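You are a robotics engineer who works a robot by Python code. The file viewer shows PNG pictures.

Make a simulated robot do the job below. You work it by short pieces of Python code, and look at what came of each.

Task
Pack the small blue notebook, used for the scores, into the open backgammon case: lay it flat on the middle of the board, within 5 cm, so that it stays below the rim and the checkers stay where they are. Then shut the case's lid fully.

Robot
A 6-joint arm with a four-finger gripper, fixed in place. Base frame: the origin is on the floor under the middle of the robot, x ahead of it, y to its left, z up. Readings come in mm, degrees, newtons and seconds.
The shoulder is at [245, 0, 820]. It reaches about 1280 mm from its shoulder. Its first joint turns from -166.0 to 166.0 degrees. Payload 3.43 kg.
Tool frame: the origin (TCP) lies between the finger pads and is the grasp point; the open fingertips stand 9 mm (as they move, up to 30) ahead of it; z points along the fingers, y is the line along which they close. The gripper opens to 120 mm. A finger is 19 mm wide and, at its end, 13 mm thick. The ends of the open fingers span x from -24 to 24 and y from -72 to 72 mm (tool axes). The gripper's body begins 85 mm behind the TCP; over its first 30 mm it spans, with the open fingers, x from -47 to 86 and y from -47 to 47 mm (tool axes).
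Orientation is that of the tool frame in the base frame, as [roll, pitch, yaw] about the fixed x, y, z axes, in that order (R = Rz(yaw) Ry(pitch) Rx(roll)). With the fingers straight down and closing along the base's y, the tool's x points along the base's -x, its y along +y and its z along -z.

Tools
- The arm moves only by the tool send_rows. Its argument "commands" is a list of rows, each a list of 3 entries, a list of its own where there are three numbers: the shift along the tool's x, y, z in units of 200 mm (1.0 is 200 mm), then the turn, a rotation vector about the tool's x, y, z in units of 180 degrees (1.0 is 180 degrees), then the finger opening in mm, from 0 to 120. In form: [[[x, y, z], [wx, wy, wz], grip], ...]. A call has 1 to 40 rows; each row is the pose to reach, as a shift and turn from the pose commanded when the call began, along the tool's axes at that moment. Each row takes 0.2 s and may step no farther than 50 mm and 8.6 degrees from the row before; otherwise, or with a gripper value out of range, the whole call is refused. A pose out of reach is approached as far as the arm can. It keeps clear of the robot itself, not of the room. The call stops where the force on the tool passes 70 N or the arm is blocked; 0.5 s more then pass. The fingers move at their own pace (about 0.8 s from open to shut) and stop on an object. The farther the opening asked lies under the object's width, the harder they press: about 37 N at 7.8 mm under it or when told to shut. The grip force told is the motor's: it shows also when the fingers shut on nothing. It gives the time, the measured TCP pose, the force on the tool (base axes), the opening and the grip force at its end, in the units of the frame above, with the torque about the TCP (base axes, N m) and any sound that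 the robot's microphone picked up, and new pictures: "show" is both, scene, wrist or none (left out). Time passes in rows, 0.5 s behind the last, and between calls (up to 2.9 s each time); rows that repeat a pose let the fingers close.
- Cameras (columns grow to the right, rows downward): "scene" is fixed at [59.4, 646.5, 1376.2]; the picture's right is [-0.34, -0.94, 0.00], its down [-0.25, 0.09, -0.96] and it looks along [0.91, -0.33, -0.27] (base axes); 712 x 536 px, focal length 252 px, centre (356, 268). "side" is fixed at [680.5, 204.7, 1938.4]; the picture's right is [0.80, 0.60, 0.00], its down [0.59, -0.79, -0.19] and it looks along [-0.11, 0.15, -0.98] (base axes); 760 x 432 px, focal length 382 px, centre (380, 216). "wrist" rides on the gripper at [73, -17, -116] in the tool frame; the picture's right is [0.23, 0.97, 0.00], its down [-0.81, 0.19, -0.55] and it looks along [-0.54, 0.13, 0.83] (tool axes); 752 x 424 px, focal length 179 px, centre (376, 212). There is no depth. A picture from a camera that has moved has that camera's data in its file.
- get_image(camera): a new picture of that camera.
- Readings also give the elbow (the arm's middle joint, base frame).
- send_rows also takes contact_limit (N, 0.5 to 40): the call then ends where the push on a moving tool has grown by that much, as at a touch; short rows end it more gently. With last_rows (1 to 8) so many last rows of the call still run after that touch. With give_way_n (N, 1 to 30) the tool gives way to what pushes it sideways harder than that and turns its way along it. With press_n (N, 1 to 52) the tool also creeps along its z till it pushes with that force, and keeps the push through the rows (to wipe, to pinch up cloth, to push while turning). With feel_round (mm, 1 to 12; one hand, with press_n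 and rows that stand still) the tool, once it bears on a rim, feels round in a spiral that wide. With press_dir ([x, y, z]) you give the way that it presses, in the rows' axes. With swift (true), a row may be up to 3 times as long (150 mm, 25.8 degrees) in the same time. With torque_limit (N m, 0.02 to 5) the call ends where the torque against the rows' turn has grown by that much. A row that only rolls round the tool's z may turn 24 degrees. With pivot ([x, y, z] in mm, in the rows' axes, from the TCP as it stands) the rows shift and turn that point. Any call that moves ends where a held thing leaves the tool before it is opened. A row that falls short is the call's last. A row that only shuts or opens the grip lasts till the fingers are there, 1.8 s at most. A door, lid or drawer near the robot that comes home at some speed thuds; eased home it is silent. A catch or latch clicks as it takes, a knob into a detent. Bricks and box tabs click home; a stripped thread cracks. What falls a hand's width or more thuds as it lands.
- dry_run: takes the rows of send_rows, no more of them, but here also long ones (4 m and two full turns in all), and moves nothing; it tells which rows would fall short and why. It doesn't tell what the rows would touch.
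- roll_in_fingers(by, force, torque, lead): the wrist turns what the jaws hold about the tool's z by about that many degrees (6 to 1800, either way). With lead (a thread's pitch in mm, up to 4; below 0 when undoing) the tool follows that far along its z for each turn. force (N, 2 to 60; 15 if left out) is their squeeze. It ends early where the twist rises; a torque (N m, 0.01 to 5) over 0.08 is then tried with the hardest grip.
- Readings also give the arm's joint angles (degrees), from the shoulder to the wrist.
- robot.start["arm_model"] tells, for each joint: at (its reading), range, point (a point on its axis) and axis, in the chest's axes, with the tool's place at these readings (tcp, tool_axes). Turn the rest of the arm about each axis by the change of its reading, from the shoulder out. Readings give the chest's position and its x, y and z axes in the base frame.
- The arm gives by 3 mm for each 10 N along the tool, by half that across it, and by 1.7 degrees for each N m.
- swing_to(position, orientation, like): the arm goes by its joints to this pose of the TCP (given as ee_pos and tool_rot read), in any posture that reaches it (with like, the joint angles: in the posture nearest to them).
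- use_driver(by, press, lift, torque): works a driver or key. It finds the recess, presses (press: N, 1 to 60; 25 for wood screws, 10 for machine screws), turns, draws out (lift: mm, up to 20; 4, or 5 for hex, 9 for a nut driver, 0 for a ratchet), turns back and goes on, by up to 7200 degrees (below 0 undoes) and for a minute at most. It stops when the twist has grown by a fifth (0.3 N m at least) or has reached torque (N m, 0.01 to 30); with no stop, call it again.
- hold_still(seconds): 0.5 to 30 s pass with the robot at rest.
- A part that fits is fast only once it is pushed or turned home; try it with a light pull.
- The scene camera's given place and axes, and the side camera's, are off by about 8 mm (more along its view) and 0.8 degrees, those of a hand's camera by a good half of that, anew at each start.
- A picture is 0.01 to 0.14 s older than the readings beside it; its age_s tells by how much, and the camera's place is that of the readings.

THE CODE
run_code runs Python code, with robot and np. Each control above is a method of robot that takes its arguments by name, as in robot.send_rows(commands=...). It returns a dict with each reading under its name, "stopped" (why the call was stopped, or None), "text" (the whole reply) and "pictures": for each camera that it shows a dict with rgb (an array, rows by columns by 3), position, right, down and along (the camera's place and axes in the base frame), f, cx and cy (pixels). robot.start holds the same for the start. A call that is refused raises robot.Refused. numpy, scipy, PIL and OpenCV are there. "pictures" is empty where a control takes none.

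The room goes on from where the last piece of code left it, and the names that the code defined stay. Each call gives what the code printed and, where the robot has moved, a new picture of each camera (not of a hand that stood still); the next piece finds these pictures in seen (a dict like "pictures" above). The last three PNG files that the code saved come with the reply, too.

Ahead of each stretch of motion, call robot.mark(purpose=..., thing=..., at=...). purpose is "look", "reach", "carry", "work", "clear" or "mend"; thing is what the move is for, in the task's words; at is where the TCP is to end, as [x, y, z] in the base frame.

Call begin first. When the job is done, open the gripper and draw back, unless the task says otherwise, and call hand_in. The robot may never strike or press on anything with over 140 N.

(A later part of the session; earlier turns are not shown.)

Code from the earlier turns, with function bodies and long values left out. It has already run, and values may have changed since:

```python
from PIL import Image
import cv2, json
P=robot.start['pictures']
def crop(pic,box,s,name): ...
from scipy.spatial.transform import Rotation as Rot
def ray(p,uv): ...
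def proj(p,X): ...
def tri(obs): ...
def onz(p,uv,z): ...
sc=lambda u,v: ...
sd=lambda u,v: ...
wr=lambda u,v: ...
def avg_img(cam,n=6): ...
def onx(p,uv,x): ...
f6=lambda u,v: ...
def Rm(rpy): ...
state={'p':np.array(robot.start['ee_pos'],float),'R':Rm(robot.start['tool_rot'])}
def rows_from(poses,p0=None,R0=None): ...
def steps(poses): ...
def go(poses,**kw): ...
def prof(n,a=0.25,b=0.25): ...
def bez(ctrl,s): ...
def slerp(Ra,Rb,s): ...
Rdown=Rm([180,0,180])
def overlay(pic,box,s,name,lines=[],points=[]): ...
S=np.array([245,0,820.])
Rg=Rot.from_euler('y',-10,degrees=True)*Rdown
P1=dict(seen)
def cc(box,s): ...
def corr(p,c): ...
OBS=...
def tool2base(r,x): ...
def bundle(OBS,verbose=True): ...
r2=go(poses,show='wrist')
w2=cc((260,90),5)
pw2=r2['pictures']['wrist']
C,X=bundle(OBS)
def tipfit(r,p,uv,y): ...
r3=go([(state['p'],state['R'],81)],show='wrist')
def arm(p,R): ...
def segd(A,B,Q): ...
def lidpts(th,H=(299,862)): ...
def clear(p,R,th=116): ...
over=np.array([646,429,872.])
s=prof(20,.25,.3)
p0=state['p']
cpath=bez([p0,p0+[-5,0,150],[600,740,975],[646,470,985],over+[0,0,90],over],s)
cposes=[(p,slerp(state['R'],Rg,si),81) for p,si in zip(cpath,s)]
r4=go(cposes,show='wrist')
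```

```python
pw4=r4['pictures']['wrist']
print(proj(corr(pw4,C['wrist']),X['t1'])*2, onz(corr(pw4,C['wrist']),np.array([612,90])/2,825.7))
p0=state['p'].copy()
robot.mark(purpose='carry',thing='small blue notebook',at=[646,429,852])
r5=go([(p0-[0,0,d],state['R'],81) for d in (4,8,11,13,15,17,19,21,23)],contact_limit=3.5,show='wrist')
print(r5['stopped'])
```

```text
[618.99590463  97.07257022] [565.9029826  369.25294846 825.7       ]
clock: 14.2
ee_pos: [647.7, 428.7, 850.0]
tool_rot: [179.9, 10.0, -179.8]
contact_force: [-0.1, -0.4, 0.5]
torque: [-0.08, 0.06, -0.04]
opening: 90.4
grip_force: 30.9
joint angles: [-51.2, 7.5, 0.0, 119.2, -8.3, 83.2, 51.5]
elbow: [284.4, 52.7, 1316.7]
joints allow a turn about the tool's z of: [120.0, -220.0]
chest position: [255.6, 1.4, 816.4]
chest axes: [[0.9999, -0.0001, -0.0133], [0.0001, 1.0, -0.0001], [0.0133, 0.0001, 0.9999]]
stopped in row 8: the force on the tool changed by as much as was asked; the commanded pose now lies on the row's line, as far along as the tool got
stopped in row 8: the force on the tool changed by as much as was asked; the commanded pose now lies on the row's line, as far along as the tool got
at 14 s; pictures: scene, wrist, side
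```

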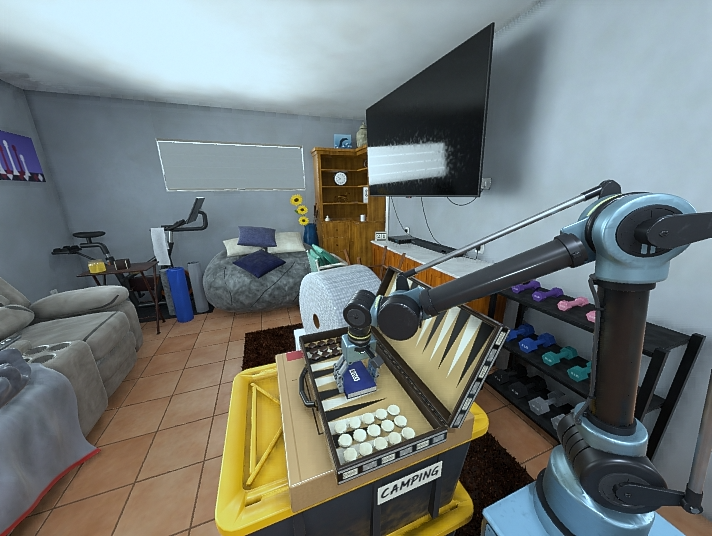

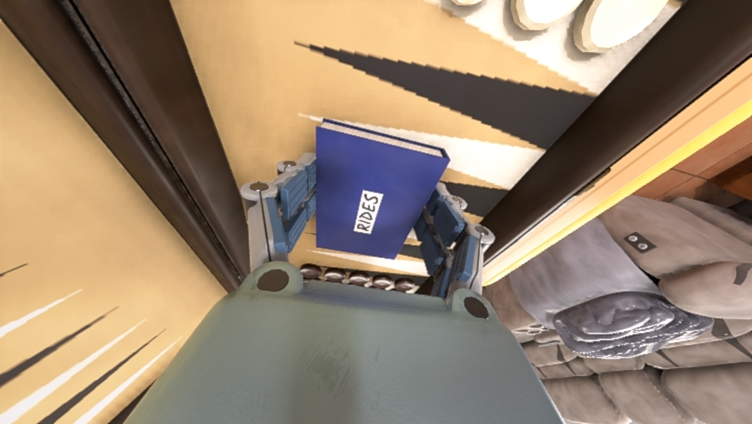

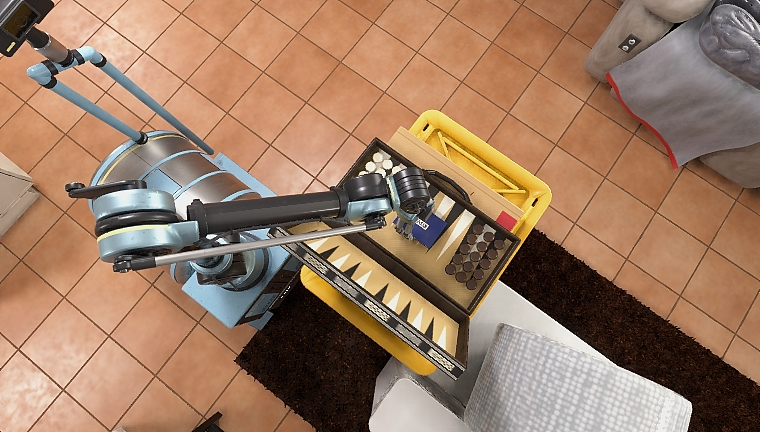

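```python
pw5=r5['pictures']['wrist']; P5=dict(seen)
def xl(y,z,x0=470,x1=900): return [np.array([x,y+0.006*(x-664),z]) for x in np.linspace(x0,x1,12)]
H=np.array([299.,859.]);th=np.radians(115.8); rr=np.array([np.cos(th),np.sin(th)]); nn=np.array([-np.sin(th),np.cos(th)])
lines=[(xl(557.5,857,520),'lime'),(xl(*H,520),'red'),(xl(549,824,520),'cyan'),(xl(308,824,520),'cyan'),(xl(*(H+9*rr+34*nn),520),'cyan')]
overlay(corr(pw5,C['wrist']),(0,0,752,424),2,'a.png',lines)
lines=[(xl(557.5,857),'lime'),(xl(557.5,819),'cyan'),(xl(*H,700),'red')]
overlay(corr(P1['wrist'],C['wrist']),(0,0,300,340),4,'b.png',lines)
crop(P['scene'],(420,305,520,455),8,'c.png')
```

```text
at 14 s; pictures: a.png, b.png, c.png
```

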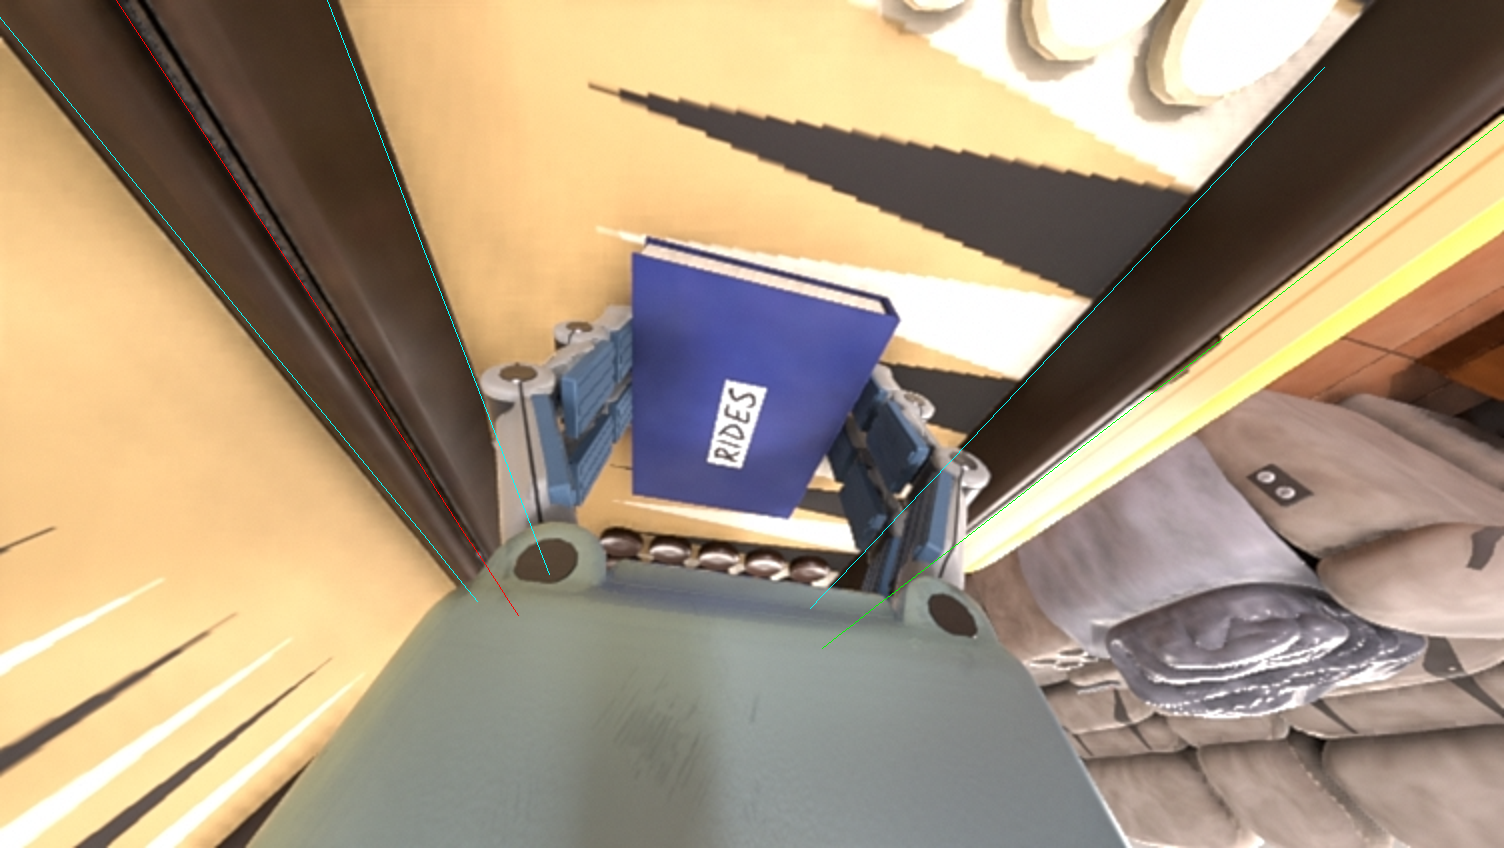

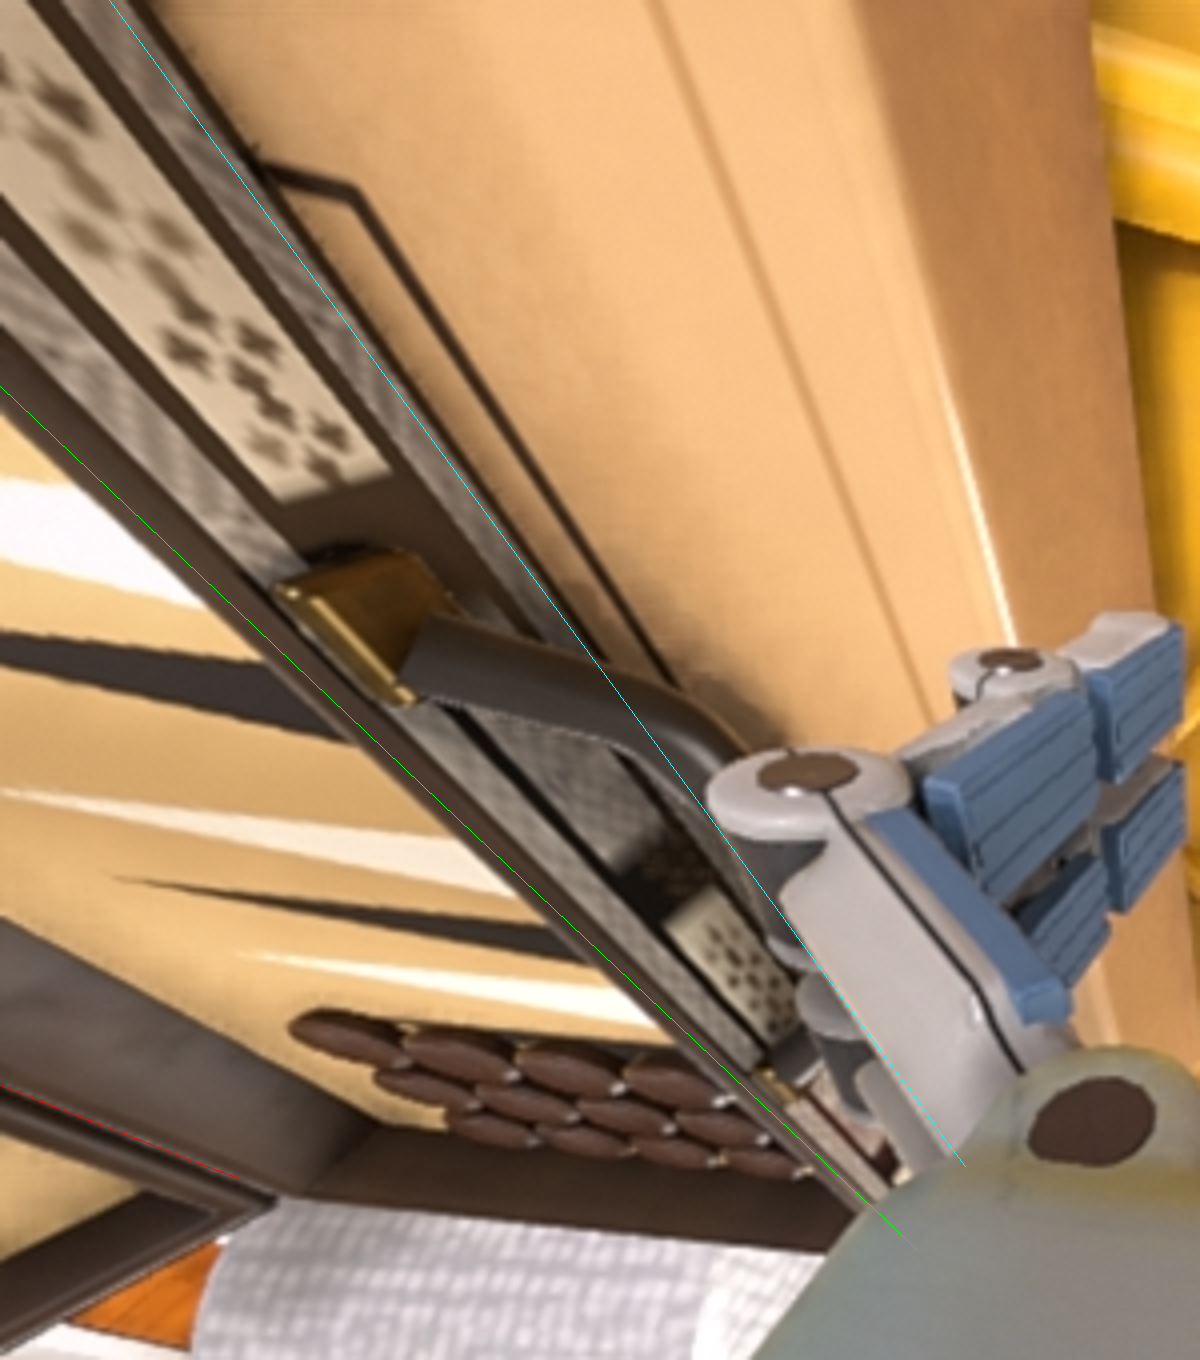

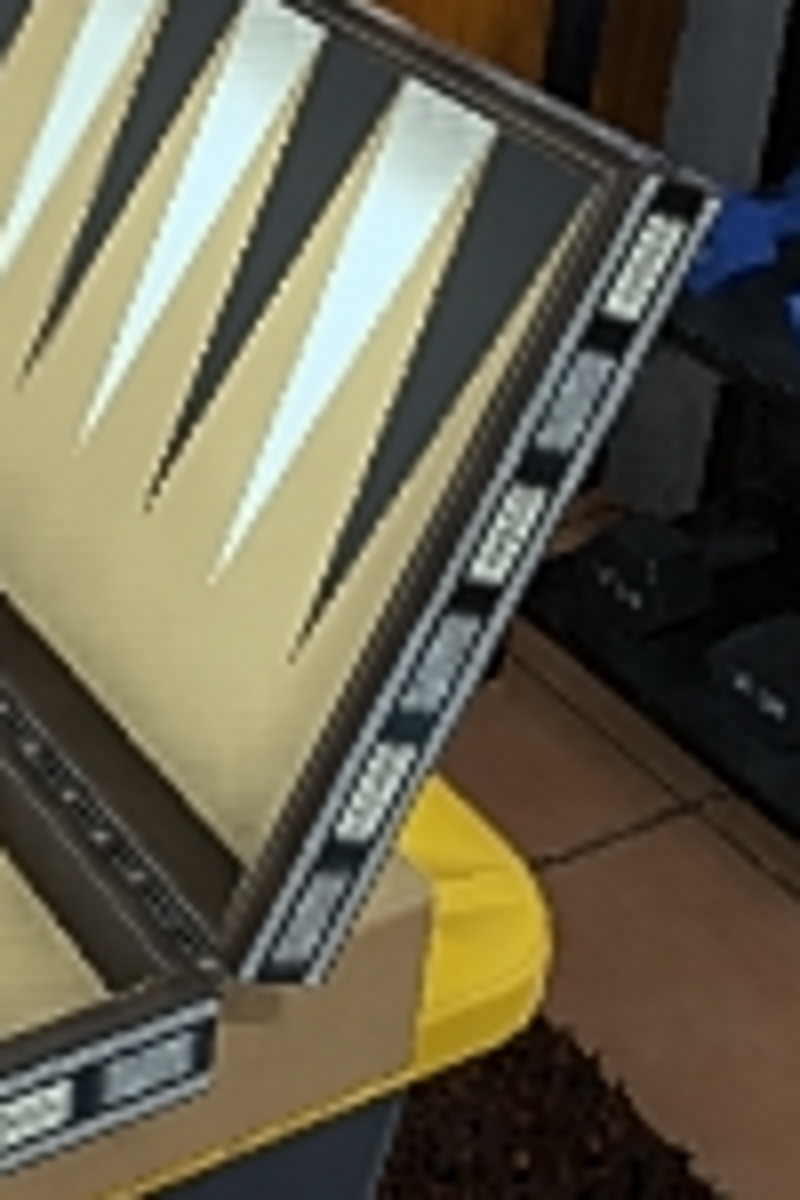

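```python
p0=state['p'].copy(); R0=state['R']
prel=np.array([535,169,1135.])
s=prof(15,.3,.3)
path=bez([p0,p0+[-5,0,130],[615,380,1170],[545,215,1215],[535,169,1175],prel],s)
poses=[(p,slerp(R0,Rdown,np.clip((si-.1)/.7,0,1)),106-34*np.clip((si-.2)/.5,0,1)) for p,si in zip(path,s)]
print(steps(poses))
for p,R,g_ in poses: print(p.round(),round(g_),clear(p,R))
d=robot.dry_run(commands=rows_from(poses))['text'];print(d)
assert 'every row' in d and max(steps(poses)[0])<50 and all(p[2]>1135 for p,_,_ in poses[:-1] if p[1]<270)
robot.mark(purpose='clear',thing='small blue notebook',at=p0.tolist())
robot.send_rows(commands=[[[0,0,0],[0,0,0],106]])
robot.mark(purpose='reach',thing="case's lid",at=prel.tolist())
r6=go(poses,show='wrist')
H=np.array([298.,856.])
def lidlines(t,x0=470,x1=922):
    t=np.radians(t);rr=np.array([np.cos(t),np.sin(t)]); nn=np.array([-np.sin(t),np.cos(t)])
    return [(xl(*(H+260*rr),x0,x1),'lime'),(xl(*(H+260*rr+40*nn),x0,x1),'cyan'),(xl(*H,408,922),'red'),(xl(557.5,856,408,922),'yellow')]
pw6=r6['pictures']['wrist']
overlay(corr(pw6,C['wrist']),(0,0,752,424),2,'a.png',lidlines(115.8,420))
```

```text
([5.3, 16.0, 26.6, 37.3, 47.9, 47.9, 47.9, 47.9, 47.9, 47.8, 47.7, 37.0, 26.2, 15.8, 5.3], [0.0, 0.0, 0.0, 1.0, 1.4, 1.4, 1.4, 1.4, 1.4, 1.4, 0.9, 0.0, 0.0, 0.0, 0.0])
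[647. 429. 855.] 106 79
[647. 428. 871.] 106 85
[645. 426. 898.] 106 95
[641. 421. 934.] 106 111
[635. 409. 980.] 102 131
[ 626.  392. 1024.] 95 152
[ 615.  370. 1066.] 89 173
[ 603.  343. 1103.] 82 193
[ 589.  310. 1135.] 76 211
[ 573.  272. 1159.] 72 227
[ 556.  230. 1173.] 72 241
[ 543.  195. 1170.] 72 245
[ 537.  175. 1155.] 72 239
[ 535.  169. 1140.] 72 230
[ 535.  169. 1135.] 72 226
every row is in reach
clock: 18.2
ee_pos: [532.5, 168.8, 1135.8]
tool_rot: [180.0, 0.1, 179.9]
contact_force: [-0.1, 0.1, 0.4]
torque: [-0.02, 0.0, 0.02]
opening: 72.1
grip_force: 0.0
joint angles: [-32.1, -24.8, 0.0, 75.1, -0.4, 89.3, 32.2]
elbow: [69.8, -110.2, 1272.3]
joints allow a turn about the tool's z of: [140.0, -200.0]
chest position: [255.5, 1.4, 816.4]
chest axes: [[0.9999, 0.0, -0.0132], [0.0, 1.0, 0.0], [0.0132, 0.0, 0.9999]]
at 18 s; pictures: scene, wrist, side, a.png
```

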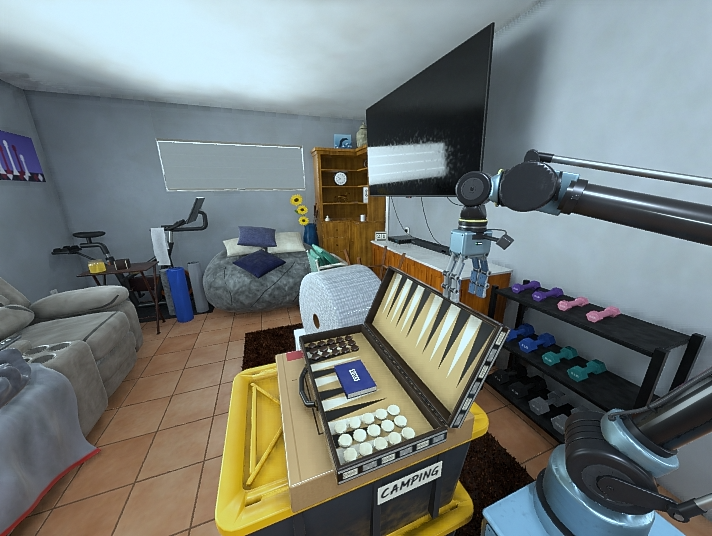

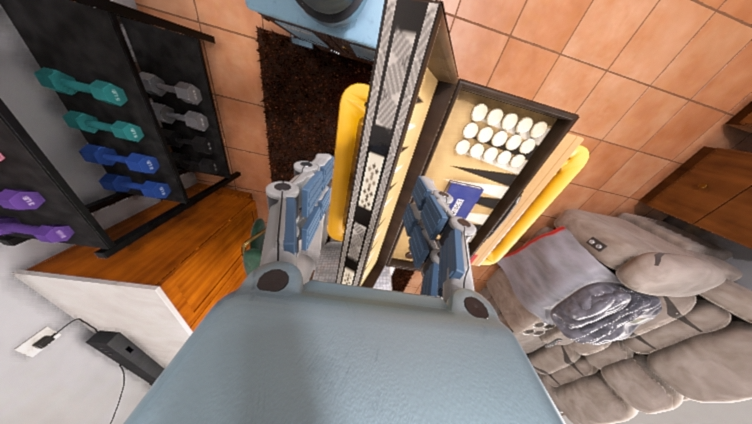

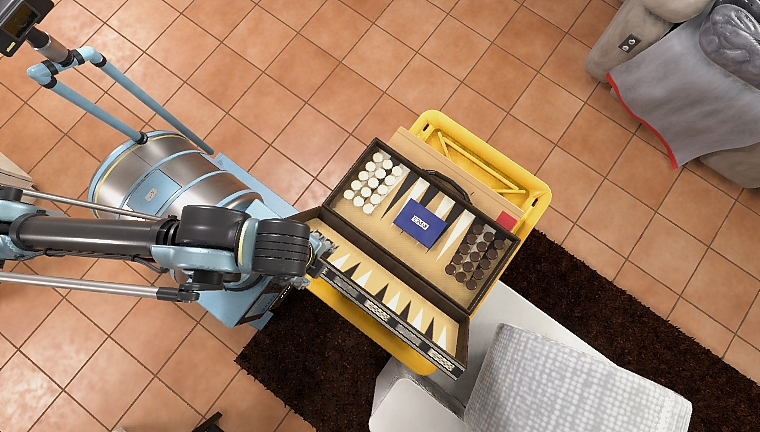

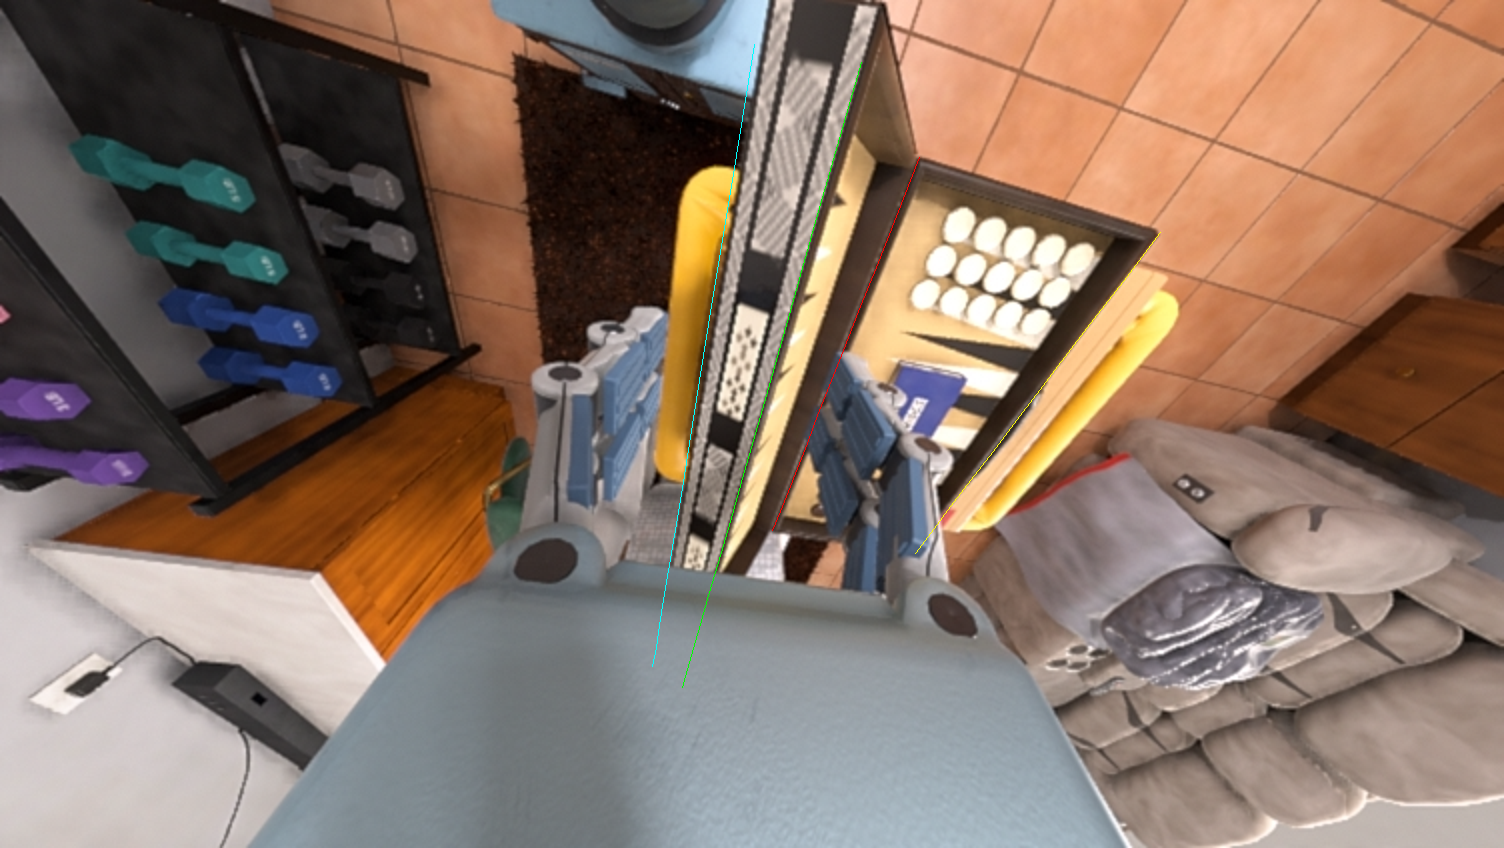

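```python
P6=dict(seen)
im=np.asarray(P6['side']['rgb']).astype(int)
m=(im[...,2]>im[...,0]+25)&(im[...,2]>im[...,1]+25); m[:185]=0;m[260:]=0;m[:,:385]=0;m[:,460:]=0
v,u=np.nonzero(m); Q=np.array([onz(corr(P6['side'],C['side']),(a_+.5,b_+.5),841) for a_,b_ in zip(u,v)])
print('notebook',cv2.minAreaRect(Q[:,:2].astype(np.float32)),'board middle',np.mean([X[k] for k in ('fn','ff','hn','hf')],0))
box=(310,125,540,325)
A=[Image.fromarray(np.asarray(p['side']['rgb']).astype(np.uint8)).crop(box).resize((690,600),Image.BICUBIC) for p in (P,P6)]
Image.fromarray(np.hstack(A)).save('a.png')
def tip(w): return 9+np.sqrt(52**2-(w/2-18)**2)-np.sqrt(52**2-41.65**2)
def rv(a): a=np.radians(a); return np.array([np.cos(a),np.sin(a)])
def nv(a): a=np.radians(a); return np.array([-np.sin(a),np.cos(a)])
XL=533; HL=H+[-0.8,0]
def Rphi(phi): return Rot.from_euler('x',phi-90,degrees=True)*Rdown
def lidpose(th,phi,d,w):
    K=HL+260*rv(th)-nv(phi)*max(0,9*np.sin(np.radians(th-phi)))
    q=K-d*rv(phi)+tip(w)*rv(phi)+w/2*nv(phi)
    return (np.array([XL,*q]),Rphi(phi),w)
def sched(th):
    phi=42+48*th/115; d=np.interp(th,[0,12,40,85,115],[14,16,19,21,33]); w=48+4*np.round(np.interp(th,[15,65],[20,0])/4)
    return phi,d,w
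print(Rphi(42).apply([0,0,1]),tip(48),tip(68))
g0=lidpose(115,90,33,48)[0]+[0,4,0]
s=prof(5,.4,.5)
down=[(state['p']+(g0-state['p'])*si,Rdown,w) for si,w in zip(s,[72,68,62,54,48])]
arc=[]
for si in prof(23,.25,.35):
    th=115-(115-12)*si; phi,d,w=sched(th); p,R,w=lidpose(th,phi,d,w); p=p+np.r_[0,-nv(phi)]*4*np.clip((th-80)/35,0,1); arc.append((p,R,w))
    D=np.radians(phi-th); print(round(th,1),round(phi,1),round(d,1),w,'need',round((39+d*np.sin(D))/np.cos(D),1) if D>0 else 39,p.round(),clear(p,R,th))
print(steps(down+arc))
print(robot.dry_run(commands=rows_from(down+arc+[lidpose(0,42,0,68)]))['text'])
```

```text
notebook ((666.0879516601562, 430.6658935546875), (129.77239990234375, 90.58570098876953), 0.4793608784675598) board middle [664.60382807 428.65114991 860.54470085]
[ 6.16297582e-33 -7.43144825e-01 -6.69130606e-01] 29.519464474926625 27.34404570175872
114.4 89.8 32.8 48.0 need 39 [ 533.  173. 1090.] 188
112.8 89.1 32.1 48.0 need 39 [ 533.  180. 1093.] 189
110.0 87.9 31.0 48.0 need 39 [ 533.  191. 1099.] 189
106.1 86.3 29.4 48.0 need 39 [ 533.  207. 1107.] 190
101.1 84.2 27.4 48.0 need 39 [ 533.  228. 1115.] 191
95.0 81.6 25.0 48.0 need 39 [ 533.  255. 1122.] 190
88.6 79.0 22.4 48.0 need 39 [ 533.  284. 1127.] 187
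82.2 76.3 20.9 48.0 need 39 [ 533.  312. 1127.] 184
75.8 73.6 20.6 48.0 need 39 [ 533.  341. 1123.] 180
69.4 71.0 20.3 48.0 need 39.6 [ 533.  369. 1116.] 176
63.0 68.3 20.0 48.0 need 41.0 [ 533.  396. 1105.] 172
56.6 65.6 19.7 52.0 need 42.6 [ 533.  421. 1092.] 169
50.2 63.0 19.5 52.0 need 44.4 [ 533.  445. 1076.] 166
43.8 60.3 19.2 56.0 need 46.3 [ 533.  465. 1058.] 164
37.4 57.6 18.7 60.0 need 48.4 [ 533.  484. 1038.] 162
31.5 55.1 18.1 60.0 need 50.5 [ 533.  500. 1017.] 160
26.3 53.0 17.5 64.0 need 52.5 [533. 511. 999.] 159
21.9 51.2 17.1 64.0 need 54.2 [533. 520. 982.] 158
18.4 49.7 16.7 68.0 need 55.8 [533. 525. 968.] 158
15.6 48.5 16.4 68.0 need 57.1 [533. 529. 957.] 158
13.6 47.7 16.2 68.0 need 58.0 [533. 532. 948.] 157
12.4 47.2 16.0 68.0 need 58.6 [533. 534. 943.] 157
12.0 47.0 16.0 68.0 need 58.8 [533. 534. 942.] 157
([4.3, 12.8, 17.0, 10.2, 3.4, 2.6, 7.7, 12.7, 17.8, 22.8, 27.8, 28.9, 28.5, 28.7, 29.1, 29.4, 27.3, 29.2, 27.2, 27.1, 26.8, 21.5, 19.5, 14.4, 12.3, 8.8, 5.3, 1.8], [0.1, 0.0, 0.0, 0.0, 0.0, 0.2, 0.7, 1.2, 1.6, 2.1, 2.6, 2.7, 2.7, 2.7, 2.7, 2.7, 2.7, 2.7, 2.7, 2.7, 2.5, 2.2, 1.8, 1.5, 1.2, 0.8, 0.5, 0.2])
would fall short: row 20, 21, 22, 23, 24, 25, 26, 27, 28, 29 (row 20: joint 5 at its end (1 is at the shoulder); short by 18.0 mm and 4.0 degrees; no clear posture reaches the last pose from here; it does with the tool turned by [30.0, 0.0, 0.0] degrees about the base axes)
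at 18 s; pictures: scene, wrist, side, a.png
```

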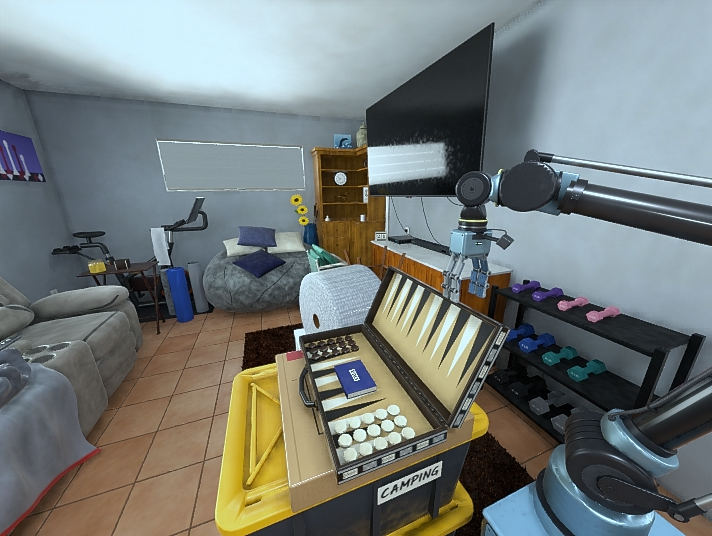

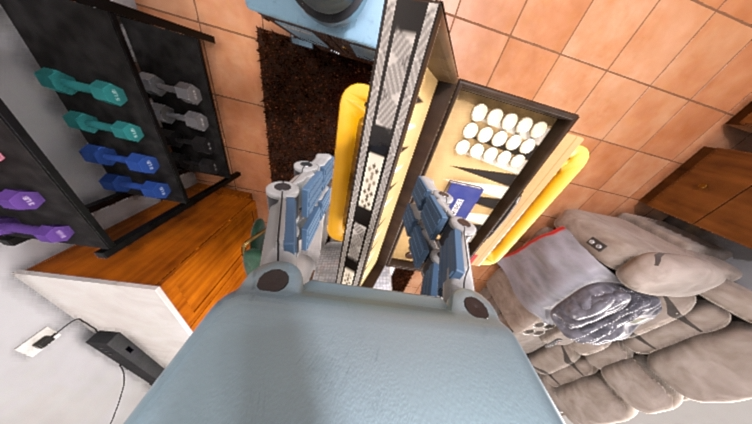

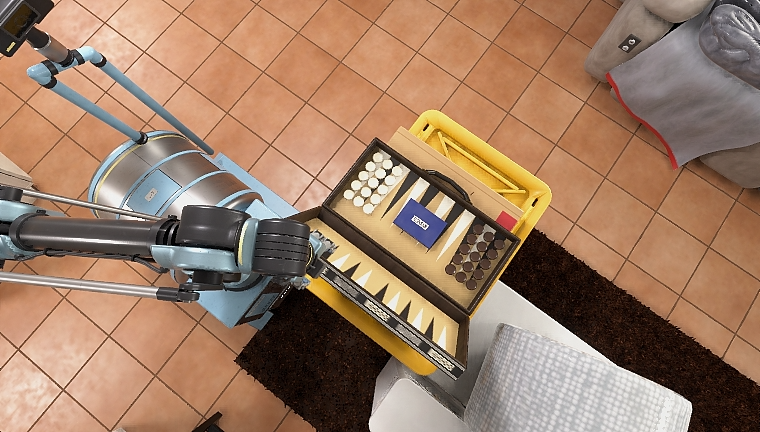

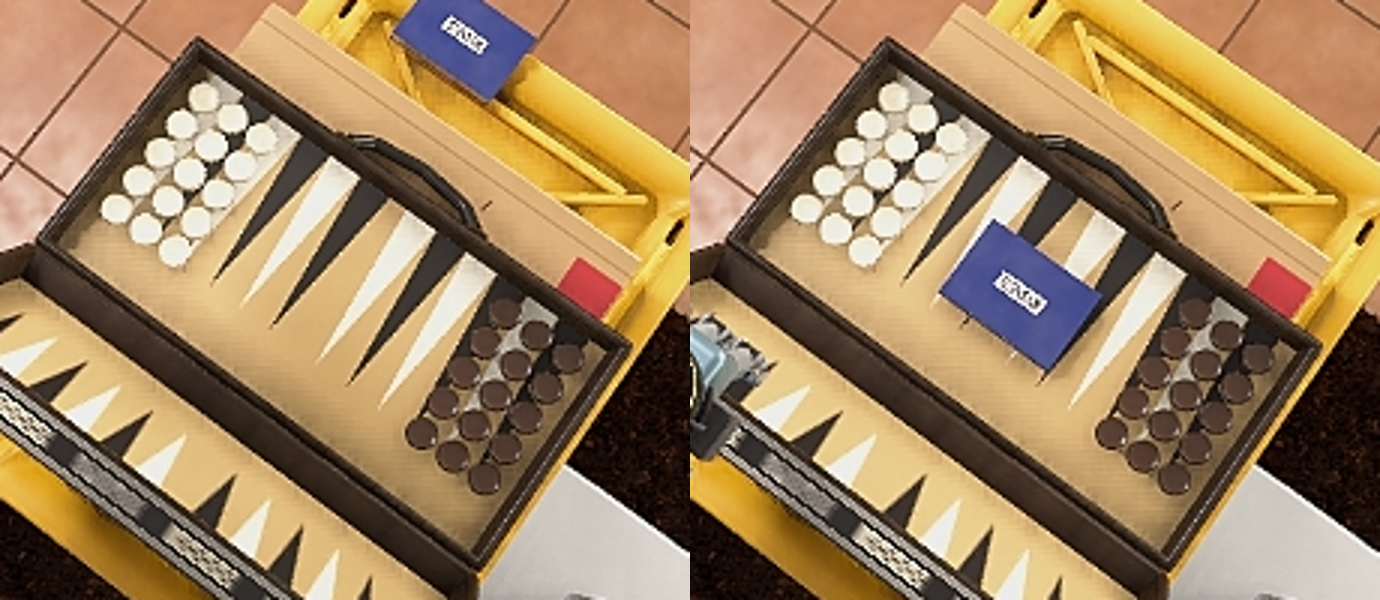

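```python
PH=65.5
def sched(th):
    phi=np.interp(th,[0,58,115],[PH,PH,90]); d=np.interp(th,[0,13,40,85,115],[16,17,20,22,33]); w=np.interp(th,[33,72],[106,50])
    return phi,d,w
g0=lidpose(115,90,33,50)[0]+[0,5,0]
s=prof(5,.4,.5)
down=[(state['p']+(g0-state['p'])*si,Rdown,w) for si,w in zip(s,[72,68,62,56,50])]
arc=[]
for si in prof(32,.15,.25):
    th=115-(115-13)*si; phi,d,w=sched(th); p,R,w=lidpose(th,phi,d,w); p=p+np.r_[0,-nv(phi)]*5*np.clip((th-80)/35,0,1); arc.append((p,R,w))
    D=np.radians(phi-th); print(round(th,1),round(phi,1),round(d,1),round(w),'need',round((39+d*np.sin(D))/np.cos(D),1) if D>0 else 39,p.round(),clear(p,R,th))
# the fingers answer faster than the arm: give their orders one row later
arc=[(p,R,arc[max(0,i-1)][2]) for i,(p,R,w) in enumerate(arc)]
print(steps(down+arc))
print(robot.dry_run(commands=rows_from(down+arc+[lidpose(0,PH,0,106),lidpose(-3,PH,-20,106)]))['text'])
```

```text
114.6 89.8 32.8 50 need 39 [ 533.  173. 1089.] 188
113.3 89.3 32.4 50 need 39 [ 533.  178. 1092.] 188
111.3 88.4 31.6 50 need 39 [ 533.  186. 1097.] 189
108.4 87.1 30.6 50 need 39 [ 533.  198. 1102.] 189
104.6 85.5 29.2 50 need 39 [ 533.  213. 1109.] 190
100.6 83.8 27.7 50 need 39 [ 533.  230. 1115.] 190
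96.7 82.1 26.3 50 need 39 [ 533.  247. 1120.] 190
92.7 80.4 24.8 50 need 39 [ 533.  265. 1124.] 188
88.7 78.7 23.4 50 need 39 [ 533.  283. 1126.] 186
84.7 77.0 22.0 50 need 39 [ 533.  300. 1127.] 185
80.7 75.3 21.8 50 need 39 [ 533.  318. 1126.] 182
76.7 73.6 21.6 50 need 39 [ 533.  336. 1123.] 180
72.8 71.8 21.5 50 need 39 [ 533.  353. 1120.] 177
68.8 70.1 21.3 55 need 39.5 [ 533.  368. 1115.] 175
64.8 68.4 21.1 60 need 40.4 [ 533.  383. 1109.] 173
60.8 66.7 20.9 66 need 41.4 [ 533.  396. 1102.] 171
56.8 65.5 20.7 72 need 42.6 [ 533.  409. 1094.] 170
52.8 65.5 20.6 78 need 44.6 [ 533.  421. 1084.] 170
48.9 65.5 20.4 83 need 46.8 [ 533.  432. 1073.] 170
44.9 65.5 20.2 89 need 49.3 [ 533.  442. 1060.] 169
40.9 65.5 20.0 95 need 52.1 [ 533.  451. 1047.] 168
36.9 65.5 19.7 100 need 55.1 [ 533.  459. 1032.] 167
32.9 65.5 19.2 106 need 58.6 [ 533.  466. 1017.] 166
28.9 65.5 18.8 106 need 62.5 [ 533.  476. 1002.] 165
25.2 65.5 18.4 106 need 66.7 [533. 483. 987.] 165
22.0 65.5 18.0 106 need 70.9 [533. 489. 974.] 165
19.2 65.5 17.7 106 need 74.9 [533. 494. 962.] 164
17.0 65.5 17.4 106 need 78.6 [533. 497. 953.] 164
15.2 65.5 17.2 106 need 81.7 [533. 499. 945.] 164
14.0 65.5 17.1 106 need 84.2 [533. 501. 940.] 163
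13.2 65.5 17.0 106 need 85.7 [533. 502. 937.] 163
13.0 65.5 17.0 106 need 86.2 [533. 502. 936.] 163
([4.3, 12.8, 17.1, 10.2, 3.4, 1.9, 5.7, 9.4, 13.2, 16.9, 18.0, 18.0, 17.9, 17.9, 17.8, 17.5, 17.9, 18.0, 15.9, 15.4, 15.4, 15.4, 15.5, 15.7, 16.0, 16.3, 16.5, 16.9, 17.8, 16.7, 14.4, 12.2, 10.0, 7.8, 5.5, 3.3, 1.1], [0.1, 0.0, 0.0, 0.0, 0.0, 0.2, 0.5, 0.9, 1.2, 1.6, 1.7, 1.7, 1.7, 1.7, 1.7, 1.7, 1.7, 1.7, 1.7, 1.7, 1.7, 1.2, 0.0, 0.0, 0.0, 0.0, 0.0, 0.0, 0.0, 0.0, 0.0, 0.0, 0.0, 0.0, 0.0, 0.0, 0.0])
every row is in reach
at 18 s; pictures: scene, wrist, side
```

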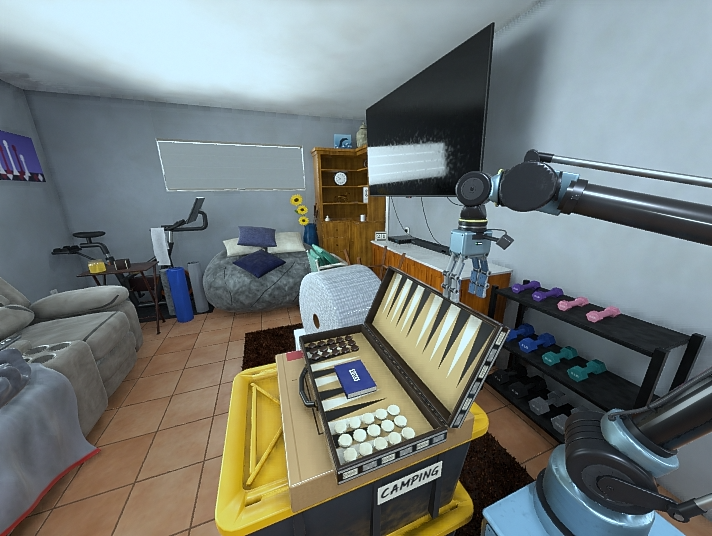

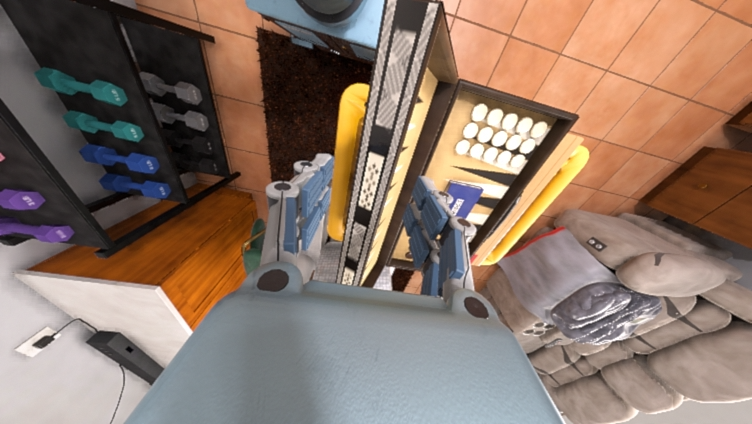

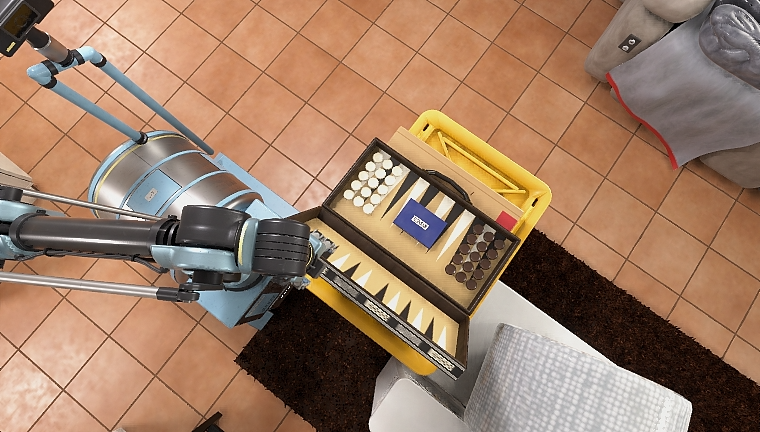

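```python
arc=[]
for si in prof(26,.17,.2):
    th=115-(115-28)*si; phi,d,w=sched(th); p,R,w=lidpose(th,phi,d,w); p=p+np.r_[0,-nv(phi)]*5*np.clip((th-80)/35,0,1); arc.append((p,R,w))
arc=[(p,R,arc[max(0,i-1)][2]) for i,(p,R,w) in enumerate(arc)]
robot.mark(purpose='reach',thing="case's lid",at=g0.tolist())
r7=go(down)
assert r7['stopped'] is None and np.linalg.norm(r7['contact_force'])<6
robot.mark(purpose='work',thing="case's lid",at=arc[-1][0].tolist())
r8=go(arc,show='both')
print(arc[-1][0])
pw8=r8['pictures']['wrist']
overlay(corr(pw8,C['wrist']),(200,0,600,320),4,'a.png',lidlines(28,408))
overlay(corr(r8['pictures']['scene'],C['scene']),(260,260,500,500),5,'b.png',lidlines(28,408))
```

```text
clock: 19.6
ee_pos: [534.0, 172.8, 1089.0]
tool_rot: [180.0, -0.1, 179.8]
contact_force: [0.2, 0.2, 0.5]
torque: [-0.02, 0.02, 0.02]
opening: 49.6
grip_force: 0.1
joint angles: [-32.6, -25.5, 0.0, 80.9, -0.4, 89.5, 32.7]
elbow: [63.5, -115.7, 1269.3]
joints allow a turn about the tool's z of: [140.0, -200.0]
chest position: [255.5, 1.4, 816.4]
chest axes: [[0.9999, 0.0, -0.0132], [0.0, 1.0, 0.0], [0.0132, 0.0, 0.9999]]
clock: 25.3
ee_pos: [531.5, 478.9, 996.3]
tool_rot: [-155.4, 0.1, -179.9]
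contact_force: [1.7, 3.1, -2.2]
torque: [-0.07, -0.03, -0.05]
opening: 104.8
grip_force: 0.9
joint angles: [-65.0, 12.2, 0.0, 100.7, -11.7, 111.8, 62.9]
elbow: [287.9, 94.7, 1307.1]
joints allow a turn about the tool's z of: [110.0, -230.0]
chest position: [255.6, 1.5, 816.3]
chest axes: [[0.9999, 0.0, -0.0133], [0.0, 1.0, -0.0002], [0.0133, 0.0002, 0.9999]]
[533.         477.56716569 997.91011022]
at 25 s; pictures: scene, wrist, side, a.png, b.png
```

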